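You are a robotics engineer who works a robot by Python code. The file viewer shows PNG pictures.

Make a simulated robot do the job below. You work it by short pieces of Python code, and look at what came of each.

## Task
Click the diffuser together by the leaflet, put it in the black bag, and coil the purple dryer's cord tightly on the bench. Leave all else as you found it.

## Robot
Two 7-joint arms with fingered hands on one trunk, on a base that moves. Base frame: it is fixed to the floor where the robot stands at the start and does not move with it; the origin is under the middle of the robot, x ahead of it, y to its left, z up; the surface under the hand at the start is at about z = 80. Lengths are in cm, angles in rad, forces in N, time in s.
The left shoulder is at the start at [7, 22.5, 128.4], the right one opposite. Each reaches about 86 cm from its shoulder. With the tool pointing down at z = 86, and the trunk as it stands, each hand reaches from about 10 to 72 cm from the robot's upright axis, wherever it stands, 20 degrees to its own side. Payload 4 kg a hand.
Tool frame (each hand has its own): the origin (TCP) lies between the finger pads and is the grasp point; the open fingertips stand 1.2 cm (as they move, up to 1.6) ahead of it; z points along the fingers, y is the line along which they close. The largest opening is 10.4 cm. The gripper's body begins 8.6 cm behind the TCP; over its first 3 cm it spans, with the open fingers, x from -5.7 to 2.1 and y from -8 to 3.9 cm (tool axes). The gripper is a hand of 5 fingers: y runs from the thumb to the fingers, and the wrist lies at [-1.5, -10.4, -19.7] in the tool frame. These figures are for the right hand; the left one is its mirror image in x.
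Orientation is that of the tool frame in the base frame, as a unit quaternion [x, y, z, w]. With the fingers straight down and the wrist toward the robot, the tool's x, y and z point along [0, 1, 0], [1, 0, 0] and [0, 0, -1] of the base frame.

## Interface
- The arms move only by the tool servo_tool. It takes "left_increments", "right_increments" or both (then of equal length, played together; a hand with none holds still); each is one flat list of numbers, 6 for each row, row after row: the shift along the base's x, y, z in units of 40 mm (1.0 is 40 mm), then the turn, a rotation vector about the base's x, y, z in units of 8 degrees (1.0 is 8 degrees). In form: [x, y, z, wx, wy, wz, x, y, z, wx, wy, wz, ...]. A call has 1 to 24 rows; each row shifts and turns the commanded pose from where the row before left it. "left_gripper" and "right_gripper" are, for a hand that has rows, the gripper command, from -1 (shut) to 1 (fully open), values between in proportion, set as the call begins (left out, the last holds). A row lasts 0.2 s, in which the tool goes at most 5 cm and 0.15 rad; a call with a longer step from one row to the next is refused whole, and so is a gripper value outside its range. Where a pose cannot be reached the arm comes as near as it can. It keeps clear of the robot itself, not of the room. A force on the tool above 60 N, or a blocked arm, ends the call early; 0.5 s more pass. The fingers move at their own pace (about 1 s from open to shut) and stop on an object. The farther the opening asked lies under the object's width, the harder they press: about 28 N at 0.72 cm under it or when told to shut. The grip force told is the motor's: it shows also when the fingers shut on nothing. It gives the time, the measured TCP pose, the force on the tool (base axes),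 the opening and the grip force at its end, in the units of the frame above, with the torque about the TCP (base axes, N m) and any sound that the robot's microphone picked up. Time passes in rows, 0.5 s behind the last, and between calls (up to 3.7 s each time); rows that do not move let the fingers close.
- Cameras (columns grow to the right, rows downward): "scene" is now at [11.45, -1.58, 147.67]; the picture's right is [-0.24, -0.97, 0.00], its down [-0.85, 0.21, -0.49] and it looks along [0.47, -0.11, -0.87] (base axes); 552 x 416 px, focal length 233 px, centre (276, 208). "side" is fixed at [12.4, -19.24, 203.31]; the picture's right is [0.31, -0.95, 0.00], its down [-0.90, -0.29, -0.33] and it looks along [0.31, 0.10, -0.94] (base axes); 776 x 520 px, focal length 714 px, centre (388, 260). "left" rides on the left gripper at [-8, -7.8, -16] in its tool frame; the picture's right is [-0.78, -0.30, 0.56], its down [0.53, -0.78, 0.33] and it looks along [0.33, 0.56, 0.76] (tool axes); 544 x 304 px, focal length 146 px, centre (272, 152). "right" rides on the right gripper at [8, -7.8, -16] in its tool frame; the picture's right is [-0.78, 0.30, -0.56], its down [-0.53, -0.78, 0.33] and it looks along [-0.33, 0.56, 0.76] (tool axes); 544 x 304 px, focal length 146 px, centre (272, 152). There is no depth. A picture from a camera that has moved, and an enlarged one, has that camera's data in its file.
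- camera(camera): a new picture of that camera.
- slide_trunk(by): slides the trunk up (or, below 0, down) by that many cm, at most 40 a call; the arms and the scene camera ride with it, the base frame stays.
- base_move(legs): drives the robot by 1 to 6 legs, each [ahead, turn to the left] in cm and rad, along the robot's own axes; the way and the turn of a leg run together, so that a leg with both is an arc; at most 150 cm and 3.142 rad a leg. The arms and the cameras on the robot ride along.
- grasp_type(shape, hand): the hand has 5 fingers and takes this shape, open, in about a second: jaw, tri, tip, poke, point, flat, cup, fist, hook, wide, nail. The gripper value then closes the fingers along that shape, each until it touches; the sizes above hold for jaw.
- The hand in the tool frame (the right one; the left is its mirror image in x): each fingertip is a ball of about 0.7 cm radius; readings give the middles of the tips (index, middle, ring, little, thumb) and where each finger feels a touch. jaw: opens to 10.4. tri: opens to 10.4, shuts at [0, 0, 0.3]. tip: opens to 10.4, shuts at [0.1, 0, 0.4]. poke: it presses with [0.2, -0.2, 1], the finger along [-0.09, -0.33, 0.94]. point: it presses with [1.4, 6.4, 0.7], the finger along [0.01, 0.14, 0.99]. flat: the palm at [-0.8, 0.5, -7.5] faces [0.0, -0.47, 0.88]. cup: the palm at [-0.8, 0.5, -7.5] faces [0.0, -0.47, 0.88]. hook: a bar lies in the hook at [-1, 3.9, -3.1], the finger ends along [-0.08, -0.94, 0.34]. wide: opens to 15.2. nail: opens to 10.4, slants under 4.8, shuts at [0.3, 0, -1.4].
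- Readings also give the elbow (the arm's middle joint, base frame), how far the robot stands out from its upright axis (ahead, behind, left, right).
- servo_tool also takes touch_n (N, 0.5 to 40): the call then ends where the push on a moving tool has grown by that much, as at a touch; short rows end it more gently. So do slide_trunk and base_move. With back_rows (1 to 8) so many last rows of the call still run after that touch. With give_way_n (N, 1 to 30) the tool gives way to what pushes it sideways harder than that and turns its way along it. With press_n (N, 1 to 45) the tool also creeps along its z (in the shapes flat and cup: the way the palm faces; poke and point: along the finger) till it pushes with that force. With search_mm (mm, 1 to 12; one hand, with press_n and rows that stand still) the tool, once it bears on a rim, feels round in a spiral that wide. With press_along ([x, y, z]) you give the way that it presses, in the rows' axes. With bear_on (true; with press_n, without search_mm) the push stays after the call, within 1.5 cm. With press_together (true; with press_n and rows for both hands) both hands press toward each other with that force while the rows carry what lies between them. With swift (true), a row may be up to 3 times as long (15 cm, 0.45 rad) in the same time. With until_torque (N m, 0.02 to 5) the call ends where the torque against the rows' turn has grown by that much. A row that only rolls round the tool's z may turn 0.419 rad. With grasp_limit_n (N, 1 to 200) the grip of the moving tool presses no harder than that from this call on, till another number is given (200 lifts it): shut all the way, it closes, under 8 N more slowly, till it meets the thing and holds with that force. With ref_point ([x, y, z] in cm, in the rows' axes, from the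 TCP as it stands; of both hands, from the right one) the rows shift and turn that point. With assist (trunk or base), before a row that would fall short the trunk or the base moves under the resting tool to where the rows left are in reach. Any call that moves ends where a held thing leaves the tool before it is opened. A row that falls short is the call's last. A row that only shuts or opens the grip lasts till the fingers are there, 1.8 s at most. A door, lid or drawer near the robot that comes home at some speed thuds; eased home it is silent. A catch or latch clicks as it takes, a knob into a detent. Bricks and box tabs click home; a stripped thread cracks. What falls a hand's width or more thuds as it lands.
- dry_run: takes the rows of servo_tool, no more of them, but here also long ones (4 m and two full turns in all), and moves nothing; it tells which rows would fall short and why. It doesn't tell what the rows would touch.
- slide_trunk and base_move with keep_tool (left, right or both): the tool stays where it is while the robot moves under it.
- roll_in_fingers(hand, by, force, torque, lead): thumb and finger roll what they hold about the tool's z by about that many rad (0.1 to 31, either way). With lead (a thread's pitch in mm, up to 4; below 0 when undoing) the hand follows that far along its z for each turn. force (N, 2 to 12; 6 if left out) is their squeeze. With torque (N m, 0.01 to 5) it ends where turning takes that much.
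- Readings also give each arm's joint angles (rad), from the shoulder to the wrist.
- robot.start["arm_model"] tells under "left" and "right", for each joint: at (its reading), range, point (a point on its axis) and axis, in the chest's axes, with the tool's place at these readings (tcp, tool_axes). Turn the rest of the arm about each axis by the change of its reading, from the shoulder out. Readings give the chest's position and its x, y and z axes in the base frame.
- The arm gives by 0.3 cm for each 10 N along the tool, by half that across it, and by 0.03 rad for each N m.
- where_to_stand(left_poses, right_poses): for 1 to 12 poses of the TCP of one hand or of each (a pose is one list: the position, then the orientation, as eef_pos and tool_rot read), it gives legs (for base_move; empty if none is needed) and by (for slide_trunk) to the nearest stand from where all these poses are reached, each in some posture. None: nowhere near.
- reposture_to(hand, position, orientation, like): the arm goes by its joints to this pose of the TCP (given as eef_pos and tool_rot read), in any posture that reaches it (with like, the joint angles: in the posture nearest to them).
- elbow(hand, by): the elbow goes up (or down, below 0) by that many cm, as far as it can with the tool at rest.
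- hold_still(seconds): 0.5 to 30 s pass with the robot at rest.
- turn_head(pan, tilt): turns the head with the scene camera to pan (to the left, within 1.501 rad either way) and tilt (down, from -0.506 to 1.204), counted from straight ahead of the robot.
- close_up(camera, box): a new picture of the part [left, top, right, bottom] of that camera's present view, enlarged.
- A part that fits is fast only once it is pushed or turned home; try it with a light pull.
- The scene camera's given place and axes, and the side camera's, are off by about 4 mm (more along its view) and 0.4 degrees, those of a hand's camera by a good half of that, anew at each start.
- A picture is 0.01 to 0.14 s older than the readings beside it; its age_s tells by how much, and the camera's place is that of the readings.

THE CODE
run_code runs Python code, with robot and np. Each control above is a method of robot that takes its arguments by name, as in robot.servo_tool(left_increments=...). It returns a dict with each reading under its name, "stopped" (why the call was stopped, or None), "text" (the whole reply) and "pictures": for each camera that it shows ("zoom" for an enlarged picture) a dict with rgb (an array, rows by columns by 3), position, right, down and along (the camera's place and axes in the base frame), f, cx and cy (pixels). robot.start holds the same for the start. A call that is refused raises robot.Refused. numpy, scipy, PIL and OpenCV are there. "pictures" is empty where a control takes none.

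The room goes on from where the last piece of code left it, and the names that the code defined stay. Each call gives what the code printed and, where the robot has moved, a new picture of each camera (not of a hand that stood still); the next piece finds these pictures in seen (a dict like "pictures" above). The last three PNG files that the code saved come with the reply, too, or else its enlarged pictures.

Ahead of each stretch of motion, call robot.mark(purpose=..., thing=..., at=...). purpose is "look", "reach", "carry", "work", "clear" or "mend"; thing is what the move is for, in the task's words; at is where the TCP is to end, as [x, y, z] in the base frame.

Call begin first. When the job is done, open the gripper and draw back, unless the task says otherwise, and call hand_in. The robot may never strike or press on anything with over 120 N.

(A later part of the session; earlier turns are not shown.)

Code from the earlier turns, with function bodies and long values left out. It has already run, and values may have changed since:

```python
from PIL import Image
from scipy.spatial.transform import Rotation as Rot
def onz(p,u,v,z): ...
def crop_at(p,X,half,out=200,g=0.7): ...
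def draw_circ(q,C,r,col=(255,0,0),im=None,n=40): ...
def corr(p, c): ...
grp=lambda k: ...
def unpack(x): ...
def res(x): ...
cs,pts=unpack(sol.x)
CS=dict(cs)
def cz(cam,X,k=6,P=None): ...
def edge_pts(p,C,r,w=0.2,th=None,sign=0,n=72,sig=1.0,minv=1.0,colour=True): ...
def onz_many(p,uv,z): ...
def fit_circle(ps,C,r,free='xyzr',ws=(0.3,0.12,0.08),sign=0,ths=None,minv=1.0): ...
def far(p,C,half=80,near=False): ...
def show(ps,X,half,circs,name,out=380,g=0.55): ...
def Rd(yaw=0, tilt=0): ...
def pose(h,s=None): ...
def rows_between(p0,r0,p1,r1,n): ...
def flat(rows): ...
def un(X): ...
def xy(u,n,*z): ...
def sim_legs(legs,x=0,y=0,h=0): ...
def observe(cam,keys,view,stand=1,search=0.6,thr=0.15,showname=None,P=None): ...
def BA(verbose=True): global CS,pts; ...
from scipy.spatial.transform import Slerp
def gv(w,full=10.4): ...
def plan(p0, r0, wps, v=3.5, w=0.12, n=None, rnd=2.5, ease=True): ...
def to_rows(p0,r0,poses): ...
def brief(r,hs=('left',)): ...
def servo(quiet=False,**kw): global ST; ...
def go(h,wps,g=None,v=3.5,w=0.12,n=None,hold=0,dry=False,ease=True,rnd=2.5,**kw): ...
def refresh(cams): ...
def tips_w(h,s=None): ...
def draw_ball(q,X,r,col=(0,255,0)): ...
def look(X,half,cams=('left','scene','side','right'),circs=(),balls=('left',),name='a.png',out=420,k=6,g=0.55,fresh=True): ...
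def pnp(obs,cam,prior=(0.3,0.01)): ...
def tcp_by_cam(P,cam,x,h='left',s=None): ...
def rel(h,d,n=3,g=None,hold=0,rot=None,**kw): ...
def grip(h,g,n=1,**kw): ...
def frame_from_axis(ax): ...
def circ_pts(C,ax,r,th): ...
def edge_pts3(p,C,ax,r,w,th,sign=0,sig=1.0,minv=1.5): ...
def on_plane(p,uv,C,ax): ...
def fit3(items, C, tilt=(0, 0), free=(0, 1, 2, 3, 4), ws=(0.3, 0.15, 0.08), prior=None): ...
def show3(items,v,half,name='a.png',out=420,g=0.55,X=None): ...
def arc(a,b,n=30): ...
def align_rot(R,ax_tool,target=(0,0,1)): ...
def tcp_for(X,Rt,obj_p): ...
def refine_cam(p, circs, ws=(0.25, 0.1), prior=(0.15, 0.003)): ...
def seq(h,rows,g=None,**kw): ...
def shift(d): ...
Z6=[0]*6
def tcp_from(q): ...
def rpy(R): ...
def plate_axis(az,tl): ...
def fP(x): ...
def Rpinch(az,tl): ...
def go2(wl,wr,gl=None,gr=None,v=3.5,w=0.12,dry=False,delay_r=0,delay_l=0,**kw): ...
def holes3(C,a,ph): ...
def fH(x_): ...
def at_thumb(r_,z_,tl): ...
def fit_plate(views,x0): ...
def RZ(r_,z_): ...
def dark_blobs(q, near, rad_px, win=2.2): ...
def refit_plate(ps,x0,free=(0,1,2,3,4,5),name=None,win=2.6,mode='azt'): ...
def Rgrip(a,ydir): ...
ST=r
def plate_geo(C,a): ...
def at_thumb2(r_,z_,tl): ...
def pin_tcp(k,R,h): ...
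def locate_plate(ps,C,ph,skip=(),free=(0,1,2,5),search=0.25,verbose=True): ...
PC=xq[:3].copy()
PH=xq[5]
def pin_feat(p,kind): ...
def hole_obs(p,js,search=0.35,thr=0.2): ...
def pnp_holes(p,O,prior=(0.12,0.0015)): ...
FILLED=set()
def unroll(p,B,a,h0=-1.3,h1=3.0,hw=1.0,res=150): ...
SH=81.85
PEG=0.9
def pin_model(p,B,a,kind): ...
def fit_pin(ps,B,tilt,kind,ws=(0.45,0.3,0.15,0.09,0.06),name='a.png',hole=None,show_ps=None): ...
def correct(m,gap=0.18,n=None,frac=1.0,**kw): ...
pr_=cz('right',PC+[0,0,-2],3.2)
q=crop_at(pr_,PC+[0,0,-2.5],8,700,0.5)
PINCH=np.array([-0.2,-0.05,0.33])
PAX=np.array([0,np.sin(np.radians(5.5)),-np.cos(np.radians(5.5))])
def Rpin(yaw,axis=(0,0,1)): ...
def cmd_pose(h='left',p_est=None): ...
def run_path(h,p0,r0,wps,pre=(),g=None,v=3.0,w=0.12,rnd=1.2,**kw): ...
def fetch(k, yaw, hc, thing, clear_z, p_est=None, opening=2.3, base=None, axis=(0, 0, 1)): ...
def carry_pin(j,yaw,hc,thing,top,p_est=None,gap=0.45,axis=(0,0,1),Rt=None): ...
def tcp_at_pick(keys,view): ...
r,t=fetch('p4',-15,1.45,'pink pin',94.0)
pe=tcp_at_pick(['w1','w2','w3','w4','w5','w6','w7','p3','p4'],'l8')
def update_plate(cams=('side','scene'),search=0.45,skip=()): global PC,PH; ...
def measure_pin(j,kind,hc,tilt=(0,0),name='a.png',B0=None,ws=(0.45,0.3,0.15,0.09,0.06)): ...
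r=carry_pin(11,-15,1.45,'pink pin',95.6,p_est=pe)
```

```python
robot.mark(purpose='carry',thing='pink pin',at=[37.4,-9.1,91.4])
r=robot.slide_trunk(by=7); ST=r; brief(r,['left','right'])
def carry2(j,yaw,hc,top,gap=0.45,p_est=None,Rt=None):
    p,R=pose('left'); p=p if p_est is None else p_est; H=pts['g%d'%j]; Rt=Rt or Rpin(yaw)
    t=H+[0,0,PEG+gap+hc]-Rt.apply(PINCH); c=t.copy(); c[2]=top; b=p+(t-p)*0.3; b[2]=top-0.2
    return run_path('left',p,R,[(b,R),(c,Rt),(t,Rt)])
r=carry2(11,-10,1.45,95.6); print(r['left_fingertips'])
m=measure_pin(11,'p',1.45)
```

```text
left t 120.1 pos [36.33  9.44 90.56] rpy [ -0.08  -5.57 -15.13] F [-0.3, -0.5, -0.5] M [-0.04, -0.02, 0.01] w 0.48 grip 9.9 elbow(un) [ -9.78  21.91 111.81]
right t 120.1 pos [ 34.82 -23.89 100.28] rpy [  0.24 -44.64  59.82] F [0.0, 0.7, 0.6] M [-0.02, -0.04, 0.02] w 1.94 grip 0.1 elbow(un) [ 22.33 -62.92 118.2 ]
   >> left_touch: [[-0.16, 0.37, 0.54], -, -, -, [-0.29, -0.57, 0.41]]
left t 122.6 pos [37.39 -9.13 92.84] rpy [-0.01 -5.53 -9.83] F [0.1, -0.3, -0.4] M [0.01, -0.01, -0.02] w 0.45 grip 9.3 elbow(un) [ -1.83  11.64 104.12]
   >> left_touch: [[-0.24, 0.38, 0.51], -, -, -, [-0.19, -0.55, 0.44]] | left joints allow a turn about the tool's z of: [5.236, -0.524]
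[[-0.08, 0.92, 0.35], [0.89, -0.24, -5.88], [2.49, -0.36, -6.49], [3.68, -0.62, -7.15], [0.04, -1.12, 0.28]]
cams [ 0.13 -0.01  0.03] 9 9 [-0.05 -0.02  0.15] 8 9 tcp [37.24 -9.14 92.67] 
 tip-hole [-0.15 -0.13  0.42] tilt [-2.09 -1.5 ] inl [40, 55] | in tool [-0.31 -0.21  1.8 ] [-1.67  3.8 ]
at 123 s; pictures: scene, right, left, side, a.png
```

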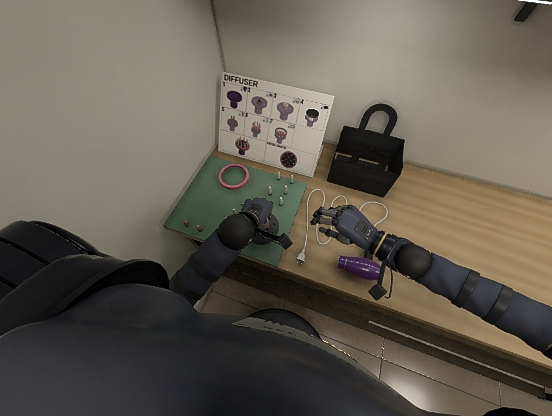

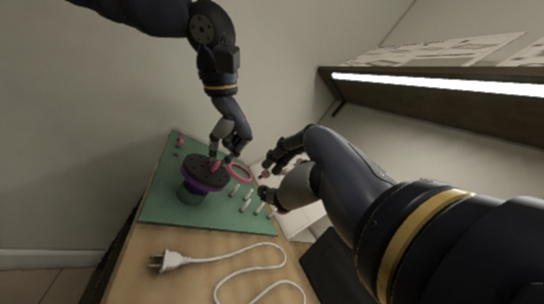

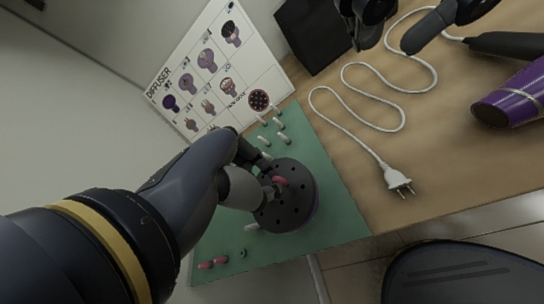

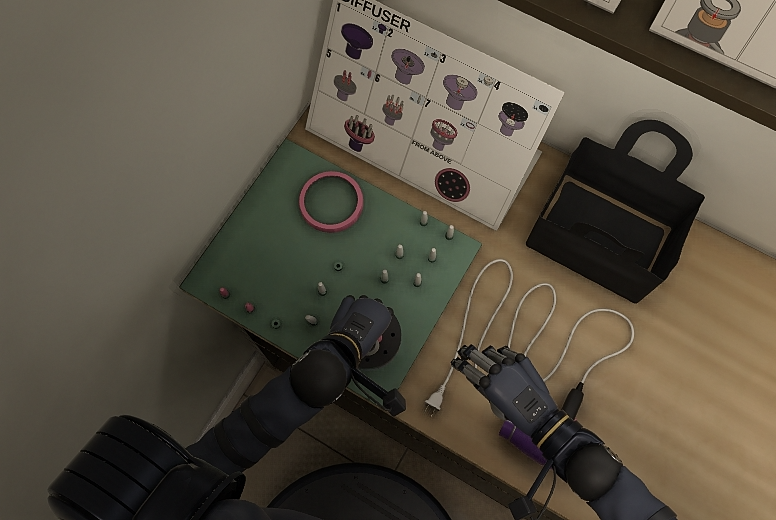

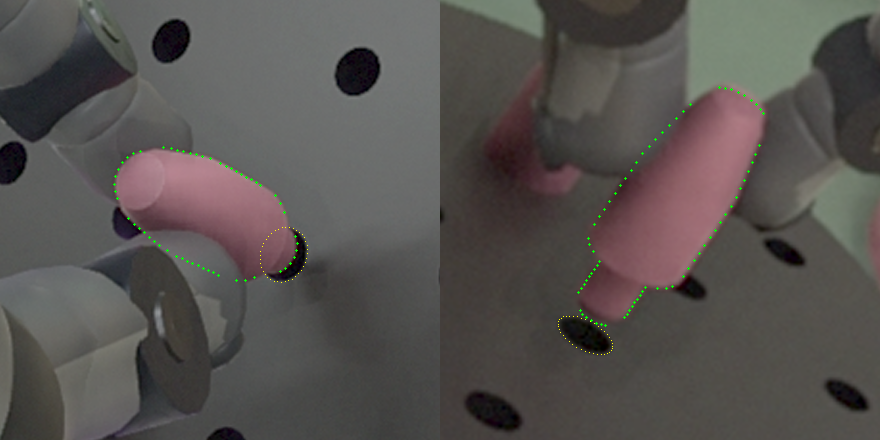

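```python
def insert(j,kind,hc,m,thing,force=9,rows=10,tol=0.075):
    r=correct(m,gap=0.15)
    m2=measure_pin(j,kind,hc,B0=m['H']+[0,0,PEG+0.18],ws=(0.25,0.15,0.09,0.06))
    e=(m2['tip']-m2['H'])
    if np.linalg.norm(e[:2])>0.2 or np.degrees(np.linalg.norm(m2['a'][:2]))>3 or e[2]<-0.05: print('not pressing'); return m2,False
    robot.mark(purpose='work',thing=thing,at=list(map(float,m2['tcp']-[0,0,PEG+e[2]])))
    if np.linalg.norm(e[:2])>tol: rel('left',[-e[0],-e[1],0],n=1)
    r=servo(left_increments=[0]*6*rows,press_n=force,press_along=[0,0,-1],grasp_limit_n=13)
    ok='snap' in r['text']
    m3=measure_pin(j,kind,hc,B0=m['H']+[0,0,0.03],name='b.png',ws=(0.25,0.15,0.09,0.06))
    if ok: FILLED.add(j)
    return m3,ok
m,ok=insert(11,'p',1.45,m,'pink pin'); print(ok)
```

```text
left t 123.4 pos [37.51 -8.89 92.41] rpy [-1.48 -3.7  -9.7 ] F [-0.2, -0.2, -1.0] M [0.0, 0.03, -0.02] w 0.45 grip 10.3 elbow(un) [ -1.18  12.39 104.1 ]
   >> left_touch: [[-0.16, 0.39, 0.5], -, -, -, [-0.23, -0.56, 0.41]] | left joints allow a turn about the tool's z of: [5.061, -0.524]
cams [0.04 0.02 0.01] 8 8 [-0.02  0.01  0.2 ] 8 9 tcp [37.45 -8.93 92.33] 
 tip-hole [-0.05  0.02  0.12] tilt [-0.02 -0.49] inl [39, 53] | in tool [-0.32 -0.22  1.78] [-1.94  3.71]
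left t 125.7 pos [37.54 -8.99 90.83] rpy [-1.42 -3.46 -9.7 ] F [0.5, 0.3, 0.1] M [0.02, 0.0, -0.01] w 0.01 grip 4.9 elbow(un) [ -1.36  12.26 103.88]
   >> left_mean force: [-0.11, 0.59, 3.04] | right_mean force: [-0.17, -0.25, -0.24] | left joints allow a turn about the tool's z of: [5.061, -0.524] | stopped in row 9 (left hand): the held thing left the tool; the commanded pose is now the measured one
   STOPPED: stopped in row 9 (left hand): the held thing left the tool; the commanded pose is now the measured one
cams [0.1  0.   0.04] 9 9 [0.   0.01 0.18] 7 8 tcp [37.54 -8.92 90.81] 
 tip-hole [-0.01 -0.46 -0.84] tilt [-0.1  16.22] inl [19, 22] | in tool [-0.56 -0.2   1.26] [14.54  0.69]
False
at 126 s; pictures: scene, left, side, a.png, b.png
```

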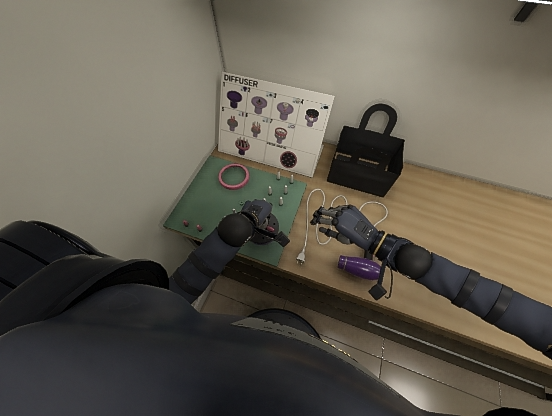

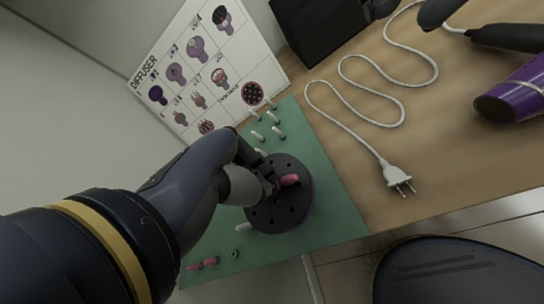

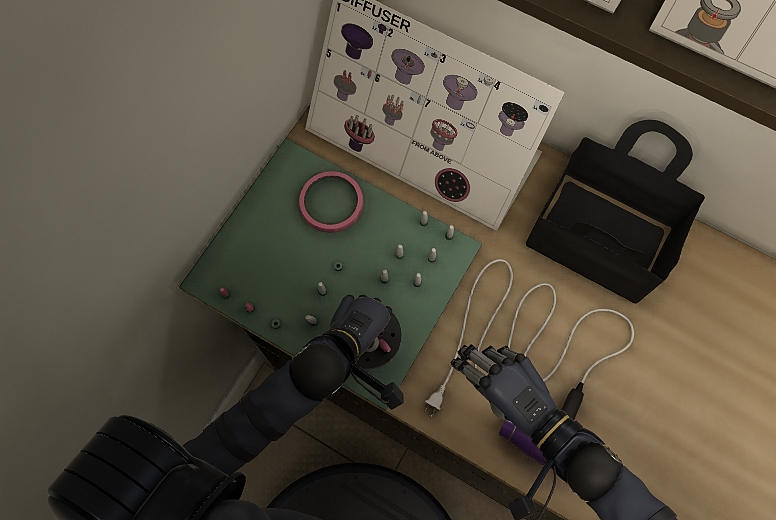

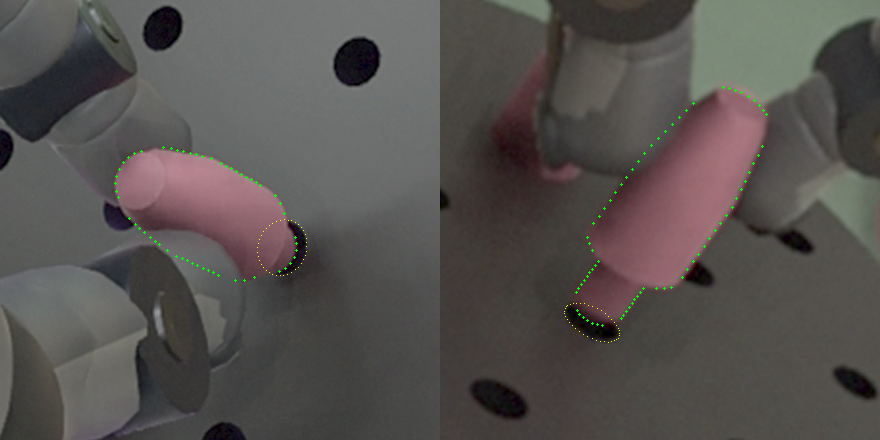

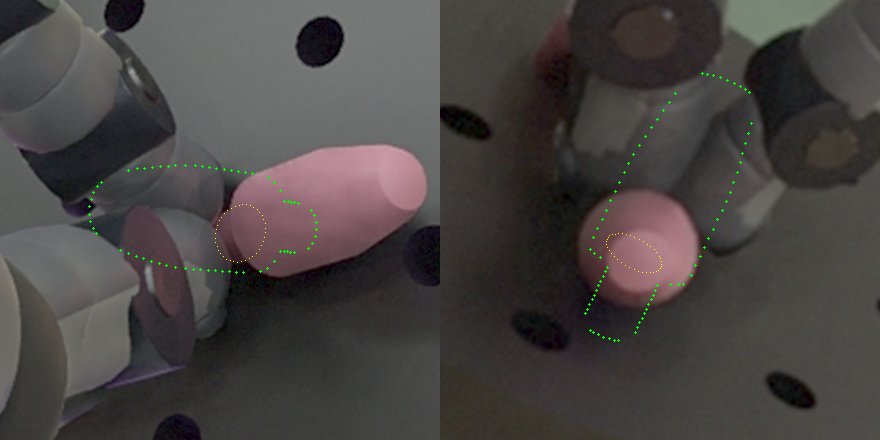

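```python
r=robot.hold_still(seconds=0.5); ST=r; brief(r); print(r['left_fingertips'])
Z=look(pts['g11']+[0,-1,1],4,cams=('left','scene','side','right'),out=480,k=6,balls=('left',),g=0.55,name='b.png',circs=[[*pts['g11'],0.35]])
```

```text
left t 126.4 pos [37.49 -9.01 90.88] rpy [-1.48 -3.7  -9.7 ] F [1.4, 0.3, 0.7] M [0.0, -0.02, 0.0] w 0.01 grip 6.8 elbow(un) [ -1.56  12.4  104.12]
   >> left_mean force: [0.12, -0.19, 0.01] | right_mean force: [-0.09, -0.11, -0.1]
[[-0.25, 0.15, 0.32], [0.7, -0.27, -5.63], [2.43, -0.55, -6.27], [3.72, -0.63, -6.76], [0.25, -0.71, 0.26]]
at 127 s; pictures: scene, side, b.png
```

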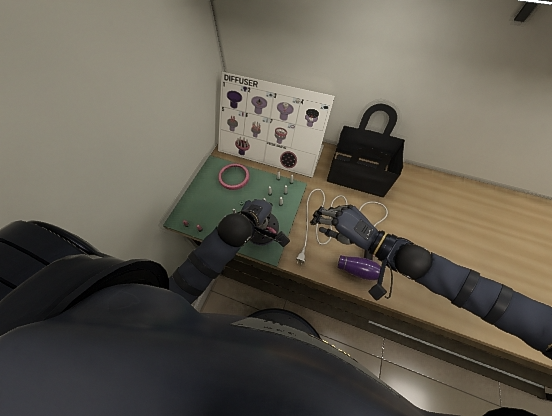

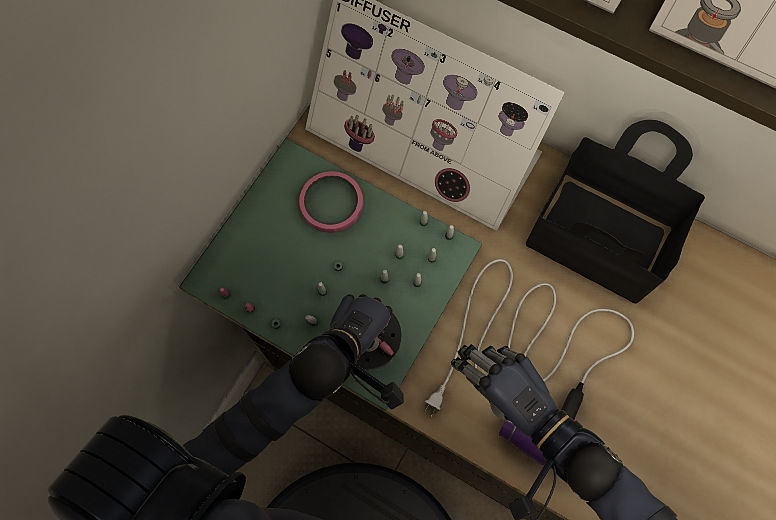

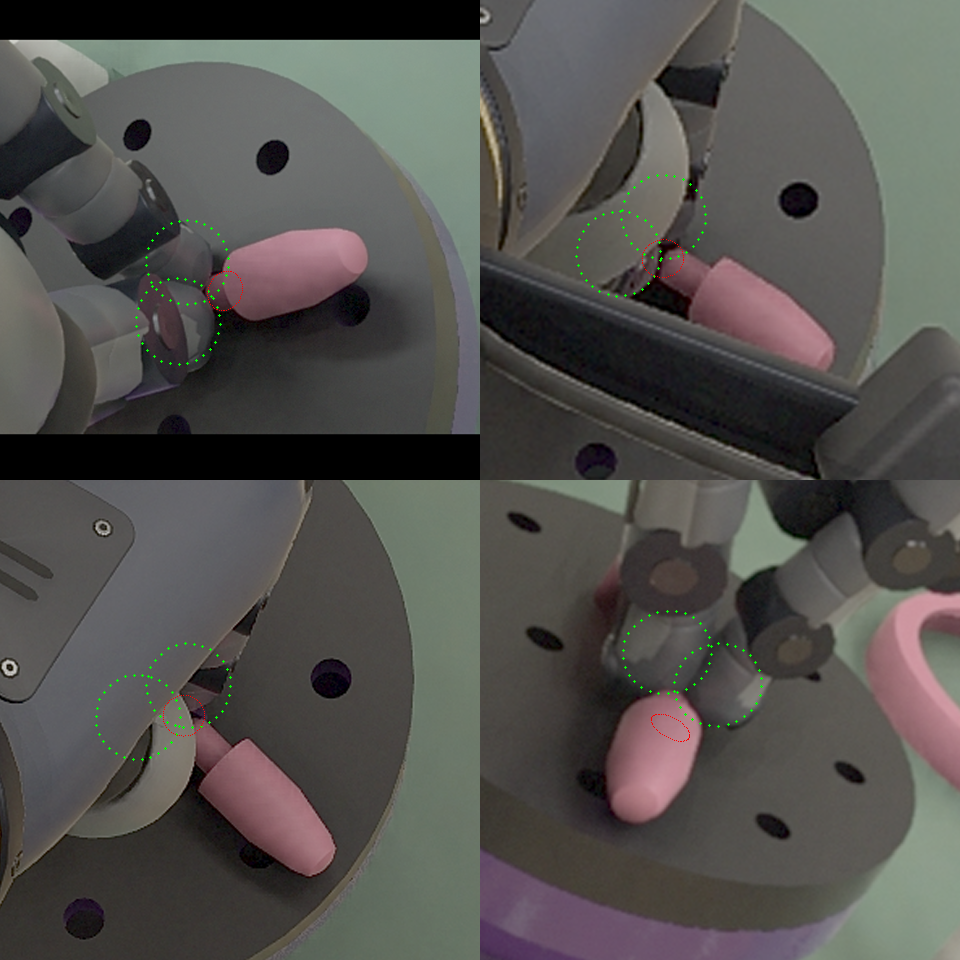

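```python
p,R=pose('left')
robot.mark(purpose='mend',thing='pink pin',at=[39,7,96])
r=run_path('left',p,R,[(p+[0,0.15,3.2],R),(p+[0.3,4,5.3],R),(np.array([39,7,96.]),Rpin(-25))],v=2.5,rnd=0.8)
r=robot.grasp_type(shape='tip',hand='right'); ST=r
update_plate(skip=(5,11))
Z=look(pts['g11']+[-0.8,-1.6,0.6],2.6,cams=('left','scene','side','right'),out=480,k=6,balls=(),g=0.55,name='b.png',circs=[[*pts['g11'],0.35]])
XL=pts['g11']+[-0.8,-1.6,0.6]
```

```text
left t 129.8 pos [39.06  7.19 96.01] rpy [ -0.28  -5.54 -24.77] F [-0.7, 0.3, -0.9] M [-0.04, -0.01, -0.01] w 0.01 grip 12.7 elbow(un) [ -5.35  27.88 113.96]
   >> left joints allow a turn about the tool's z of: [3.84, -1.571]
plate [37.5  -7.51 89.53] [ 0.    0.   17.61] n 18 med 0.011
at 132 s; pictures: scene, right, left, side, b.png
```

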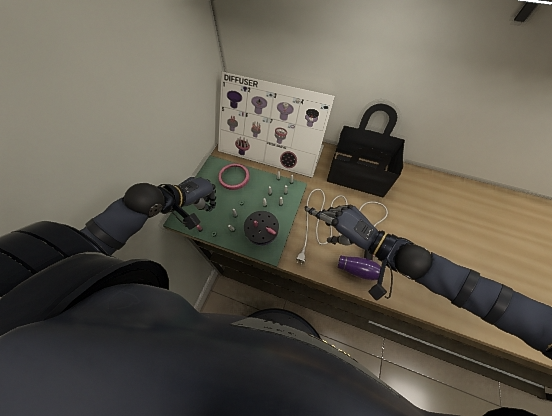

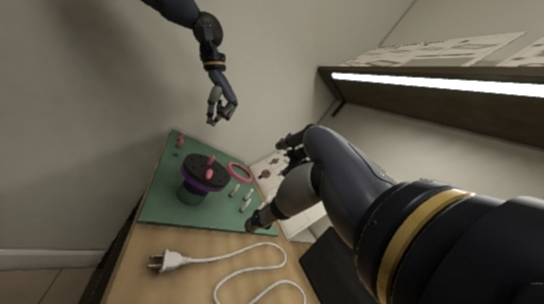

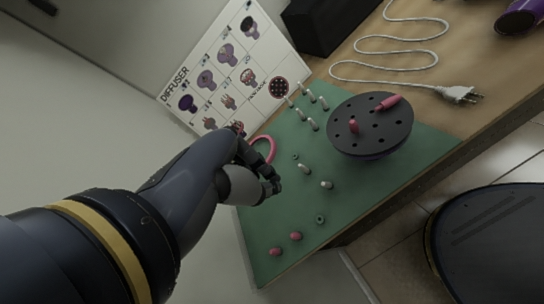

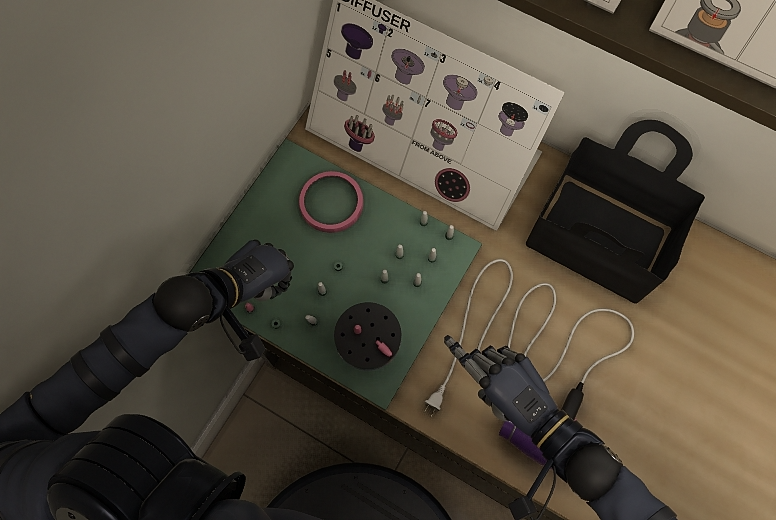

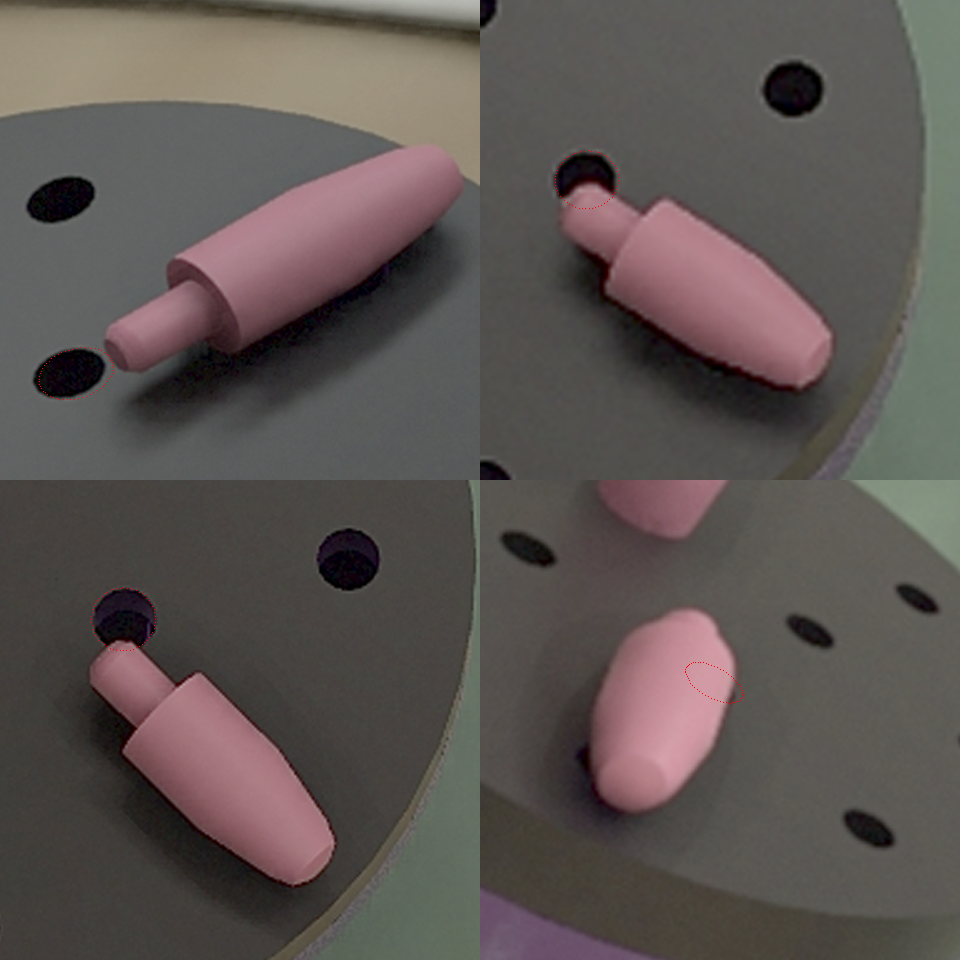

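```python
print(ST['stands out'])
qs=crop_at(Z['side'],XL,2.6,480); ql=crop_at(Z['left'],XL,2.6,480); qn=crop_at(Z['scene'],XL,2.6,480)
zp=PC[2]+0.59
tipL=onz(qs,106,175,zp); topL=onz(qs,319,382,zp); print(tipL,topL,np.linalg.norm(topL-tipL),onz(ql,116,353,zp),onz(qn,340,363,zp))
aL=(topL-tipL)/np.linalg.norm(topL-tipL); BL=topL-aL*2.31; print('az',np.degrees(np.arctan2(aL[1],aL[0])),BL)
def Rlie(lean):
    # right hand: z points along -aL tilted down, x up
    z=-aL*np.sin(lean)+np.array([0,0,-np.cos(lean)]); x=-aL*np.cos(lean)+np.array([0,0,np.sin(lean)])
    return Rot.from_matrix(np.array([x,np.cross(z,x),z]).T)
PINR=np.array([0.0,-0.08,0.33])
for lean in (70,):
    Rg=Rlie(np.radians(lean)); tg=BL+aL*1.15+[0,0,0.03]-Rg.apply(PINR)
    ax_t=Rg.inv().apply(aL); print(tg,ax_t)
    p0,r0=pose('right')
    for yaw in (10,25,40,55):
        Rs=align_rot(Rd(yaw),ax_t); ts=pts['g11']+[0,0,PEG+0.5+1.15]-Rs.apply(PINR)
        ps_=[(tg+aL*4+[0,0,2.5],Rg),(tg,Rg),(tg+[0,0,3.5],Rg),(ts+[0,0,2],Rs),(ts,Rs),(ts-[0,0,1.5],Rs)]
        print(yaw,robot.dry_run(right_increments=flat(to_rows(p0,r0,ps_)))['text'].split('\n')[0])
```

```text
[45.0, 27.0, 52.8, 52.5]
[36.79 -9.3  90.12] [ 35.33 -12.2   90.12] 3.242865843862409 [36.86 -9.3  90.12] [ 35.27 -12.16  90.12]
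az -116.61961479879756 [ 36.37 -10.13  90.12]
[ 35.79 -11.47  90.27] [-0.34 -0.   -0.94]
10 every row is in reach
25 every row is in reach
40 every row is in reach
55 every row is in reach
at 135 s; pictures: scene, side
```

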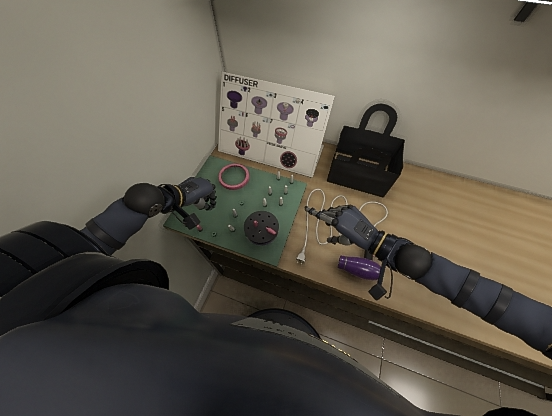

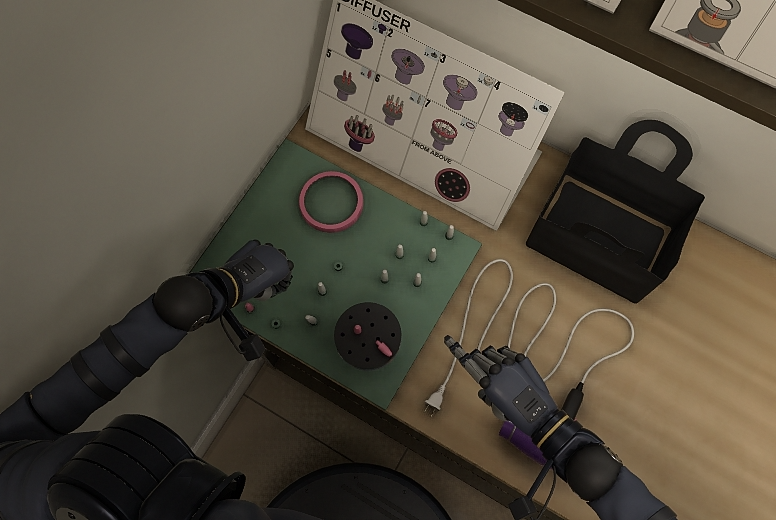

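```python
r=robot.elbow(hand='left',by=-6); ST=r; brief(r); print(r['stands out'],r['left_joint angles'])
Rg=Rlie(np.radians(70)); tg=BL+aL*1.15+[0,0,0.03]-Rg.apply(PINR)
p,R=pose('right')
robot.mark(purpose='mend',thing='pink pin',at=list(map(float,tg)))
r=run_path('right',p,R,[(tg+aL*3+[0,0,3.2],Rg),(tg+[0,0,1.3],Rg)],g=gv(2.5),v=2.5); print(r['right_fingertips'])
Z=look(BL+aL*1.15+[0,0,0.6],3,cams=('left','scene','side','right'),out=480,k=6,balls=('right',),g=0.55,name='b.png')
```

```text
left t 137.9 pos [39.07  7.19 96.02] rpy [ -0.28  -5.54 -24.77] F [0.4, 0.6, 0.6] M [0.0, -0.02, 0.0] w 0.01 grip 13.1 elbow(un) [ -5.52  19.5  108.08]
[45.0, 27.0, 43.8, 52.5] [-0.468, 0.429, 0.325, 2.25, 0.677, -1.112, -0.19]
right t 141.9 pos [ 35.77 -11.33  91.69] rpy [ 69.84  -0.07 -26.47] F [-1.6, 0.1, 0.4] M [-0.04, 0.02, -0.01] w 2.6 grip 0.1 elbow(un) [ -2.83 -35.49 103.94]
   >> right joints allow a turn about the tool's z of: [0.0, -5.061]
[[-0.05, 1.9, 0.39], [-0.89, -0.32, -4.72], [-2.49, -0.69, -5.54], [-3.73, -0.77, -6.13], [0.05, -2.13, 0.37]]
at 143 s; pictures: scene, right, side, b.png
```

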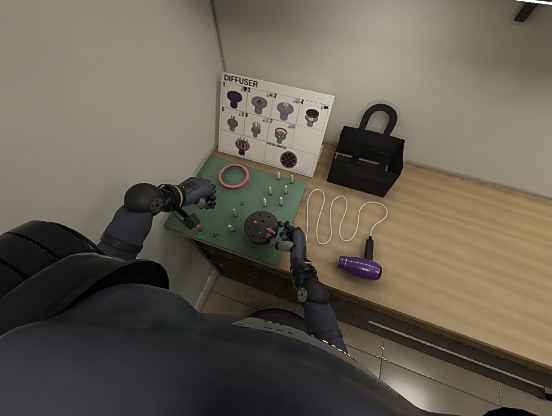

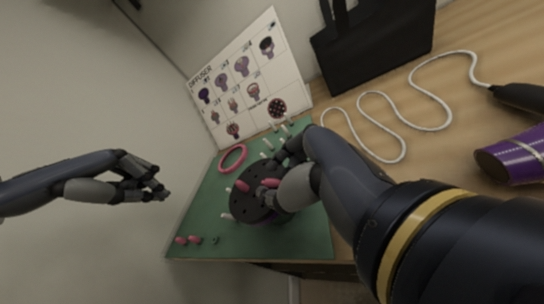

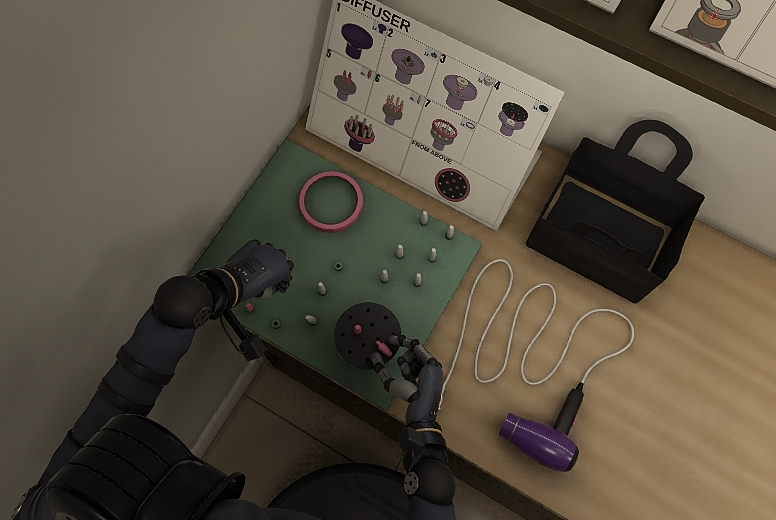

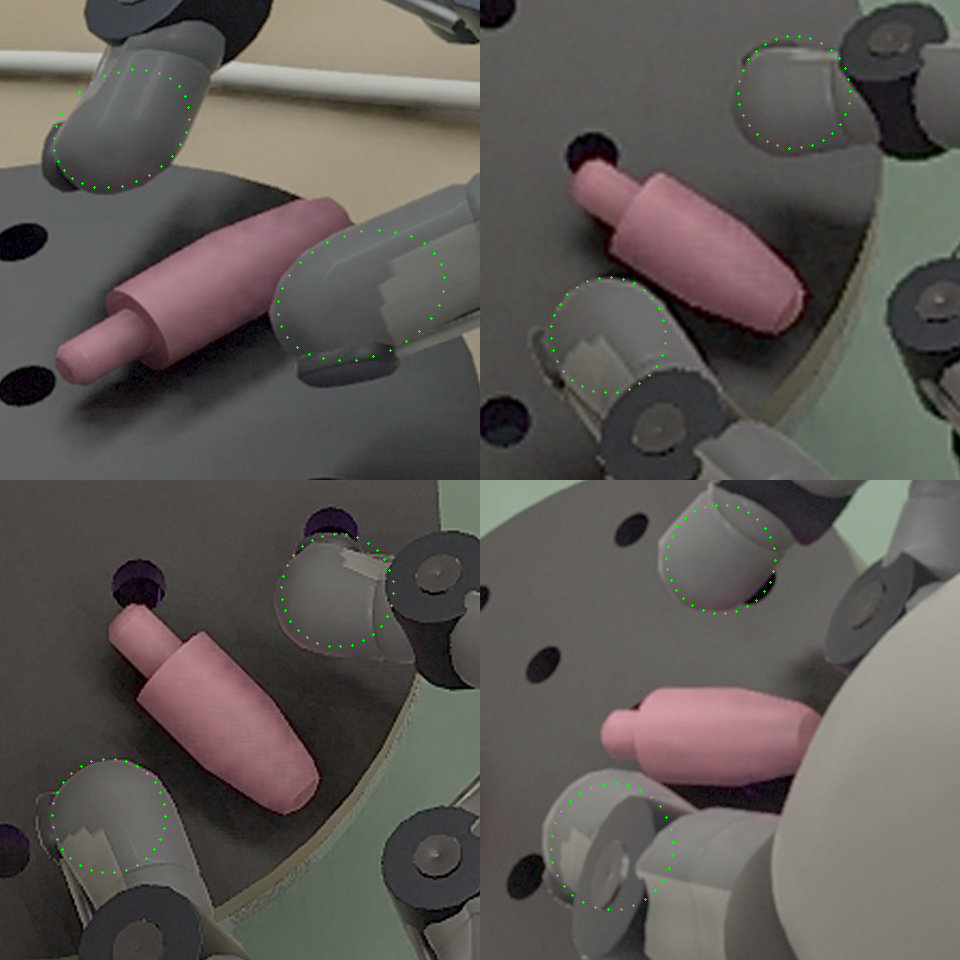

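```python
T=tips_w('right'); mid=(T[0]+T[4])/2; want=BL+aL*1.15; want[2]=PC[2]+0.68; print(mid,want)
r=rel('right',want-mid,n=3,touch_n=2.0)
r=grip('right',-1,grasp_limit_n=9); print(r['right_fingertips'])
Z=look(BL+aL*1.15+[0,0,0.2],2.6,cams=('left','scene','side','right'),out=480,k=6,balls=('right',),g=0.55,name='b.png')
```

```text
[ 35.83 -10.96  91.56] [ 35.85 -11.16  90.21]
right t 146.5 pos [ 35.77 -11.57  90.57] rpy [ 69.93   0.07 -26.49] F [-0.9, 0.1, 1.6] M [0.04, 0.05, 0.0] w 2.2 grip 0.0 elbow(un) [ -2.05 -36.2  103.74]
   >> right_touch: [[-0.49, 2.18, 1.19], -, -, -, [-0.48, -2.17, 1.21]] | right joints allow a turn about the tool's z of: [0.0, -5.061] | stopped in row 3 (right hand): the force on the tool changed by as much as was asked; the commanded pose now lies on the row's line, as far along as the tool got
   STOPPED: stopped in row 3 (right hand): the force on the tool changed by as much as was asked; the commanded pose now lies on the row's line, as far along as the tool got
right t 147.3 pos [ 35.72 -11.6   90.46] rpy [ 69.77  -0.06 -26.65] F [-0.5, 0.0, 2.0] M [0.03, 0.01, 0.0] w 0.72 grip 4.9 elbow(un) [ -2.05 -36.2  103.74]
   >> left_mean force: [0.26, -0.01, 0.07] | right_mean force: [-0.51, 0.07, 1.99] | right_touch: [[0.11, 0.51, 0.42], -, -, -, [-0.19, -1.1, 0.87]] | right joints allow a turn about the tool's z of: [0.0, -5.061]
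[[0.15, 1.07, 0.41], [-0.89, -0.32, -4.72], [-2.49, -0.69, -5.54], [-3.73, -0.77, -6.13], [0.11, -1.35, 0.4]]
at 148 s; pictures: scene, right, side, b.png
```

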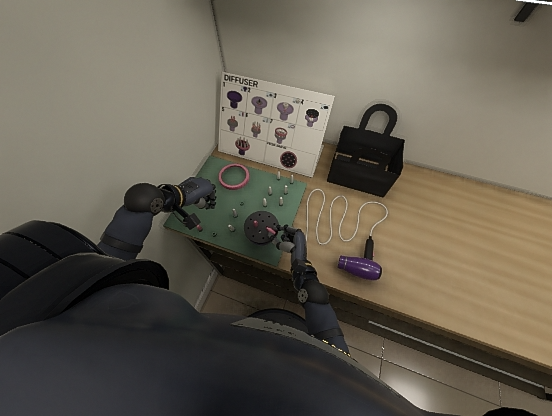

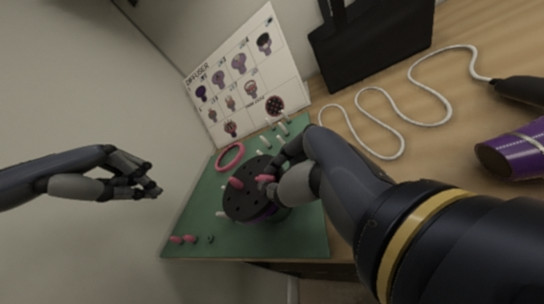

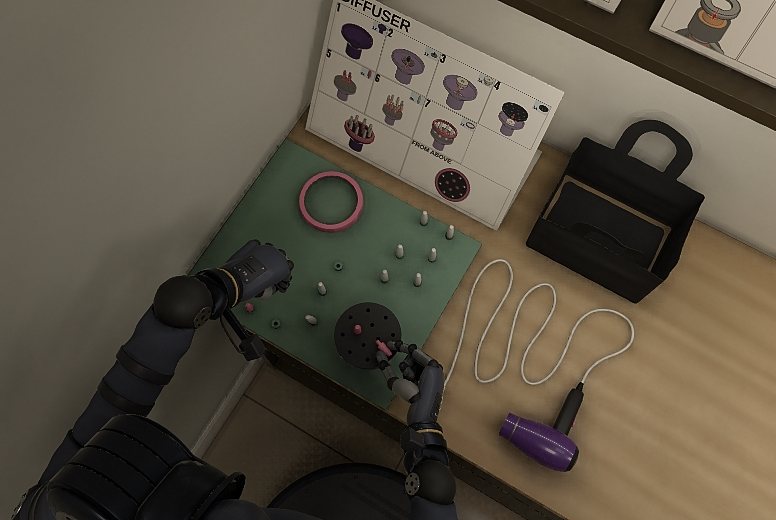

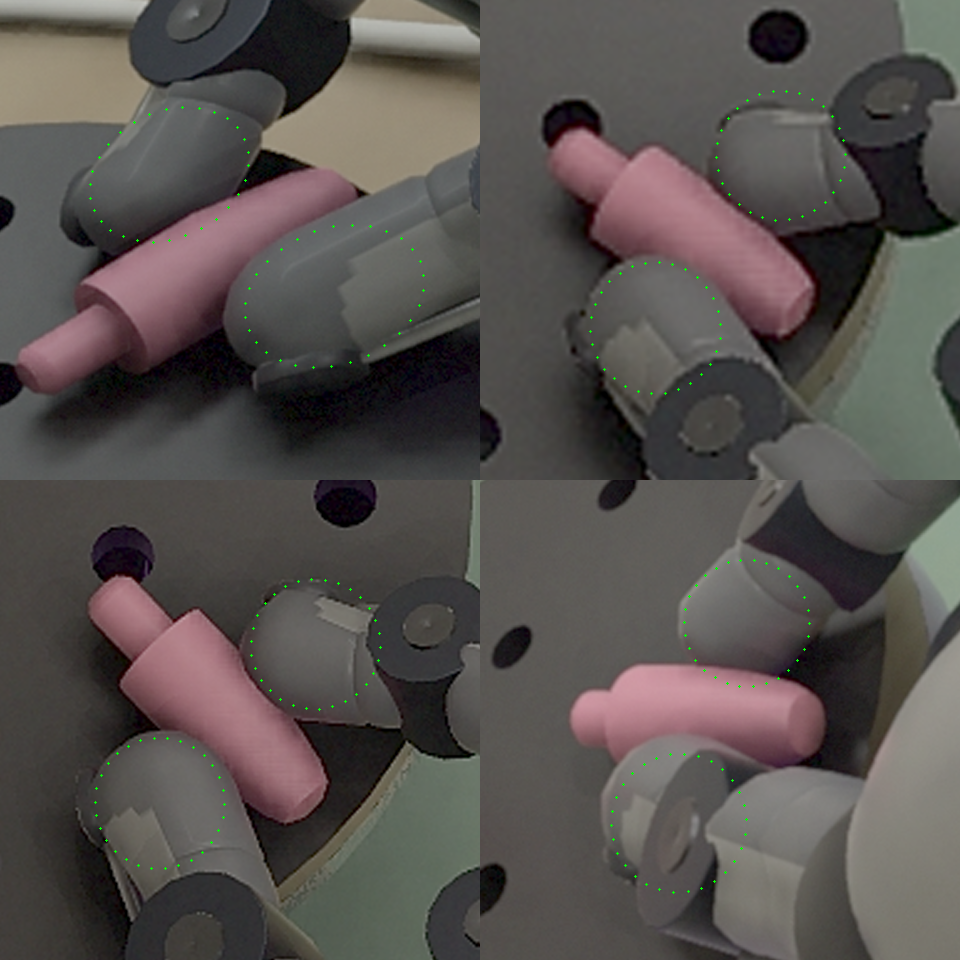

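```python
p,R=pose('right'); ax_t=R.inv().apply(aL); PINR=np.array([0.03,-0.12,0.38])
Rs=align_rot(Rd(30),ax_t); ts=pts['g11']+[0,0,PEG+0.6+1.15]-Rs.apply(PINR)
sl=Slerp([0,1],Rot.concatenate([R,Rs]))
robot.mark(purpose='mend',thing='pink pin',at=list(map(float,ts-[0,0,1.5])))
r=run_path('right',p,R,[(p+[0,0,1.5],R),(p+[0.2,0.3,3.2],sl(0.35)),(ts+[0,0,0.9],Rs),(ts,Rs)],v=1.2,w=0.125,rnd=0.4); print(r['right_fingertips'])
def measure_pin2(j,kind,B0,tilt=(0,0),cams=('left','right'),name='a.png',ws=(0.45,0.3,0.15,0.09,0.06)):
    H=pts['g%d'%j]; free=[k for k in range(12) if k not in FILLED and k!=j]; ps=[]
    refresh(list(cams))
    for c in cams:
        pw=cz(c,PC,3.6 if c in('left','right') else 6); O=hole_obs(pw,free,search=0.55,thr=0.17); x,n1,n2=pnp_holes(pw,O); print(c,x[:3],n1,n2,end='; ')
        ps.append(corr(cz(c,H+[0,0,2.2],6 if kind=='p' else 5),x))
    B,a,inl=fit_pin(ps,B0,tilt,kind,name=name,hole=H,ws=ws); tip=B-PEG*a
    print('\n tip-hole',tip-H,'tilt',np.degrees(a[:2]),'inl',inl)
    return dict(B=B,a=a,tip=tip,H=H)
p,R=pose('right')
m=measure_pin2(11,'p',p+R.apply(PINR)-[0,0,1.15],cams=('left','right','side'))
print('in tool',R.inv().apply(m['B']-p),R.inv().apply(m['a']))
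```

```text
right t 152.5 pos [37.5  -9.05 92.54] rpy [-20.01  -0.15  29.82] F [0.0, 0.3, -0.6] M [0.0, -0.03, -0.02] w 0.95 grip 3.6 elbow(un) [ 24.11 -34.51 108.19]
   >> right_touch: [[0.07, 0.55, 0.39], -, -, -, [-0.02, -0.64, 0.36]] | right joints allow a turn about the tool's z of: [0.175, -1.745]
[[0.11, 1.03, 0.37], [-0.85, -0.22, -5.57], [-2.49, -0.47, -6.35], [-3.73, -0.71, -6.9], [0.08, -1.34, 0.34]]
left [ 0.13 -0.01  0.11] 8 9; right [ 0.07 -0.06  0.01] 8 9; side [-0.    0.   -0.01] 2 3; 
 tip-hole [0.15 0.13 0.34] tilt [-1.58 -2.09] inl [39, 50, 4]
in tool [ 0.49 -0.1   1.7 ] [-0.36 -0.04 -0.93]
at 154 s; pictures: scene, right, side, a.png
```

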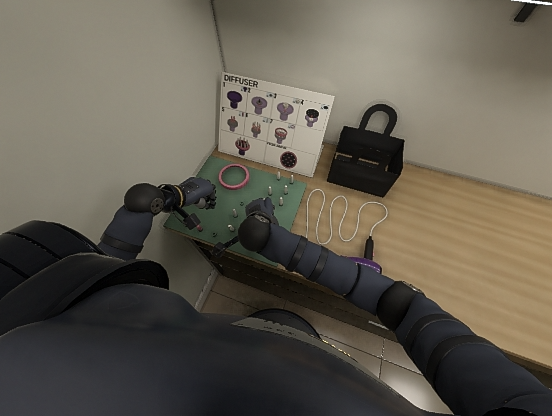

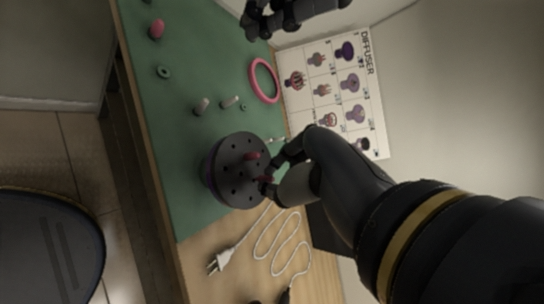

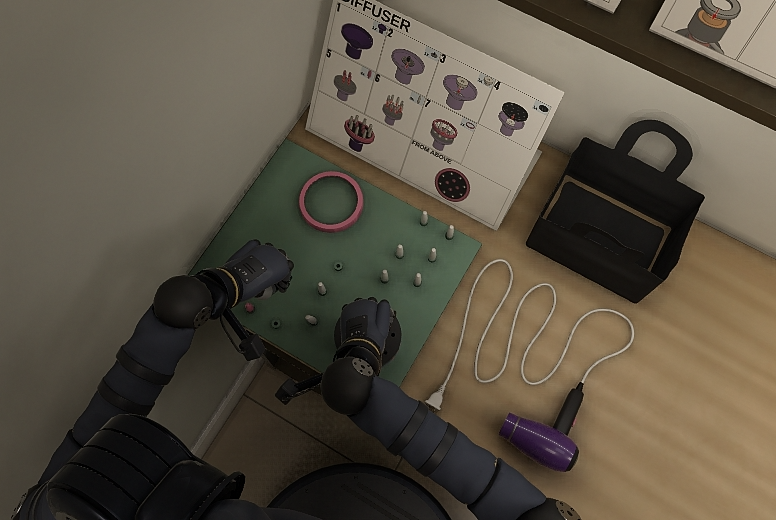

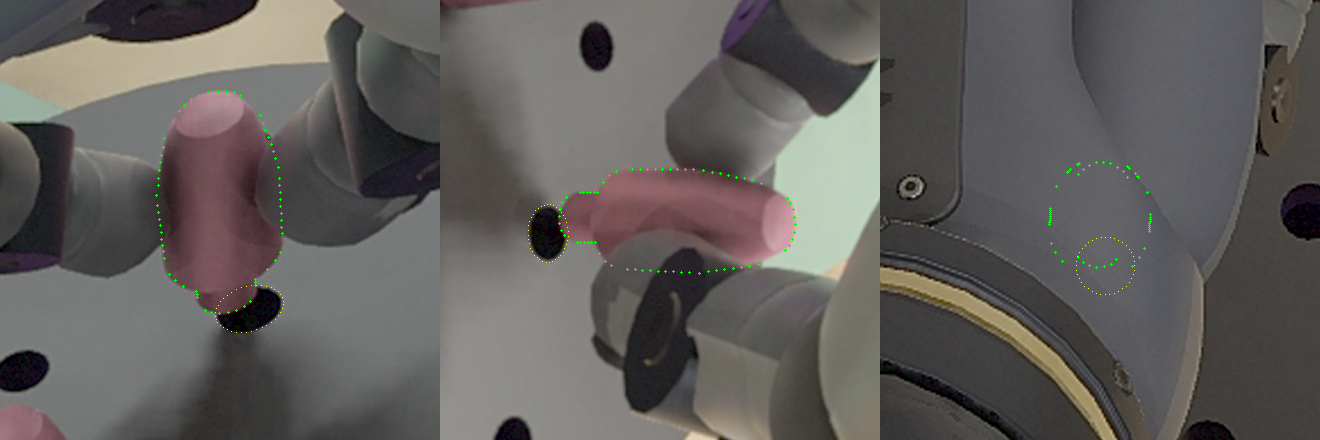

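```python
def correct2(h,m,gap=0.15,n=None,**kw):
    a=m['a']; c=np.cross(a,[0,0,1]); s=np.linalg.norm(c); w=c/max(s,1e-9)*np.arcsin(s)
    p=m.get('tcp',pose(h)[0]); D=Rot.from_rotvec(w); new=m['H']+[0,0,gap]+D.apply(p-m['tip'])
    return rel(h,new-p,n=n or max(2,int(np.ceil(np.linalg.norm(w)/0.05))),rot=w,**kw)
r=correct2('right',m)
m=measure_pin2(11,'p',m['H']+[0,0,PEG+0.15],ws=(0.25,0.15,0.09,0.06))
e=m['tip']-m['H']
if np.linalg.norm(e[:2])<0.15:
    robot.mark(purpose='work',thing='pink pin',at=list(map(float,pose('right')[0]-[0,0,1.05])))
    r=seq('right',[shift([-e[0],-e[1],-0.05])]+[shift([0,0,-0.12])]*5+[Z6,Z6],touch_n=5); print(r['right_fingertips'])
    m=measure_pin2(11,'p',m['H']+[0,0,0.55],ws=(0.25,0.15,0.09,0.06),name='b.png')
```

```text
right t 156.7 pos [37.45 -9.02 92.23] rpy [-21.01   2.24  29.78] F [-0.7, 0.7, 0.3] M [-0.01, 0.02, 0.01] w 0.95 grip 3.8 elbow(un) [ 25.91 -33.89 109.43]
   >> right_touch: [[0.12, 0.43, 0.48], -, -, -, [-0.04, -0.76, 0.48]] | right joints allow a turn about the tool's z of: [0.175, -1.745]
left [ 0.13 -0.02  0.11] 8 8; right [ 0.03 -0.04  0.02] 8 10; 
 tip-hole [0.02 0.03 0.19] tilt [-0.58  0.33] inl [39, 52]
right t 160.0 pos [37.24 -9.02 91.79] rpy [-21.01   2.24  29.78] F [-0.5, -0.1, 3.0] M [-0.03, -0.03, -0.03] w 0.86 grip 8.7 elbow(un) [ 26.77 -34.28 109.78]
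   >> left_mean force: [-0.18, 0.22, -0.36] | right_mean force: [-0.18, 0.44, 2.29] | right_touch: [[0.16, 0.4, 0.41], -, -, -, [-0.03, -0.67, 0.4]] | right joints allow a turn about the tool's z of: [0.175, -1.745]
[[0.08, 0.91, 0.3], [-0.81, -0.16, -5.78], [-2.53, -0.59, -6.48], [-3.65, -0.59, -6.97], [0.16, -1.15, 0.25]]
left [ 0.12 -0.02  0.11] 8 10; right [-0.02  0.    0.02] 8 10; 
 tip-hole [ 0.03  0.   -0.21] tilt [-3.58 -2.28] inl [27, 32]
at 161 s; pictures: scene, right, side, a.png, b.png
```

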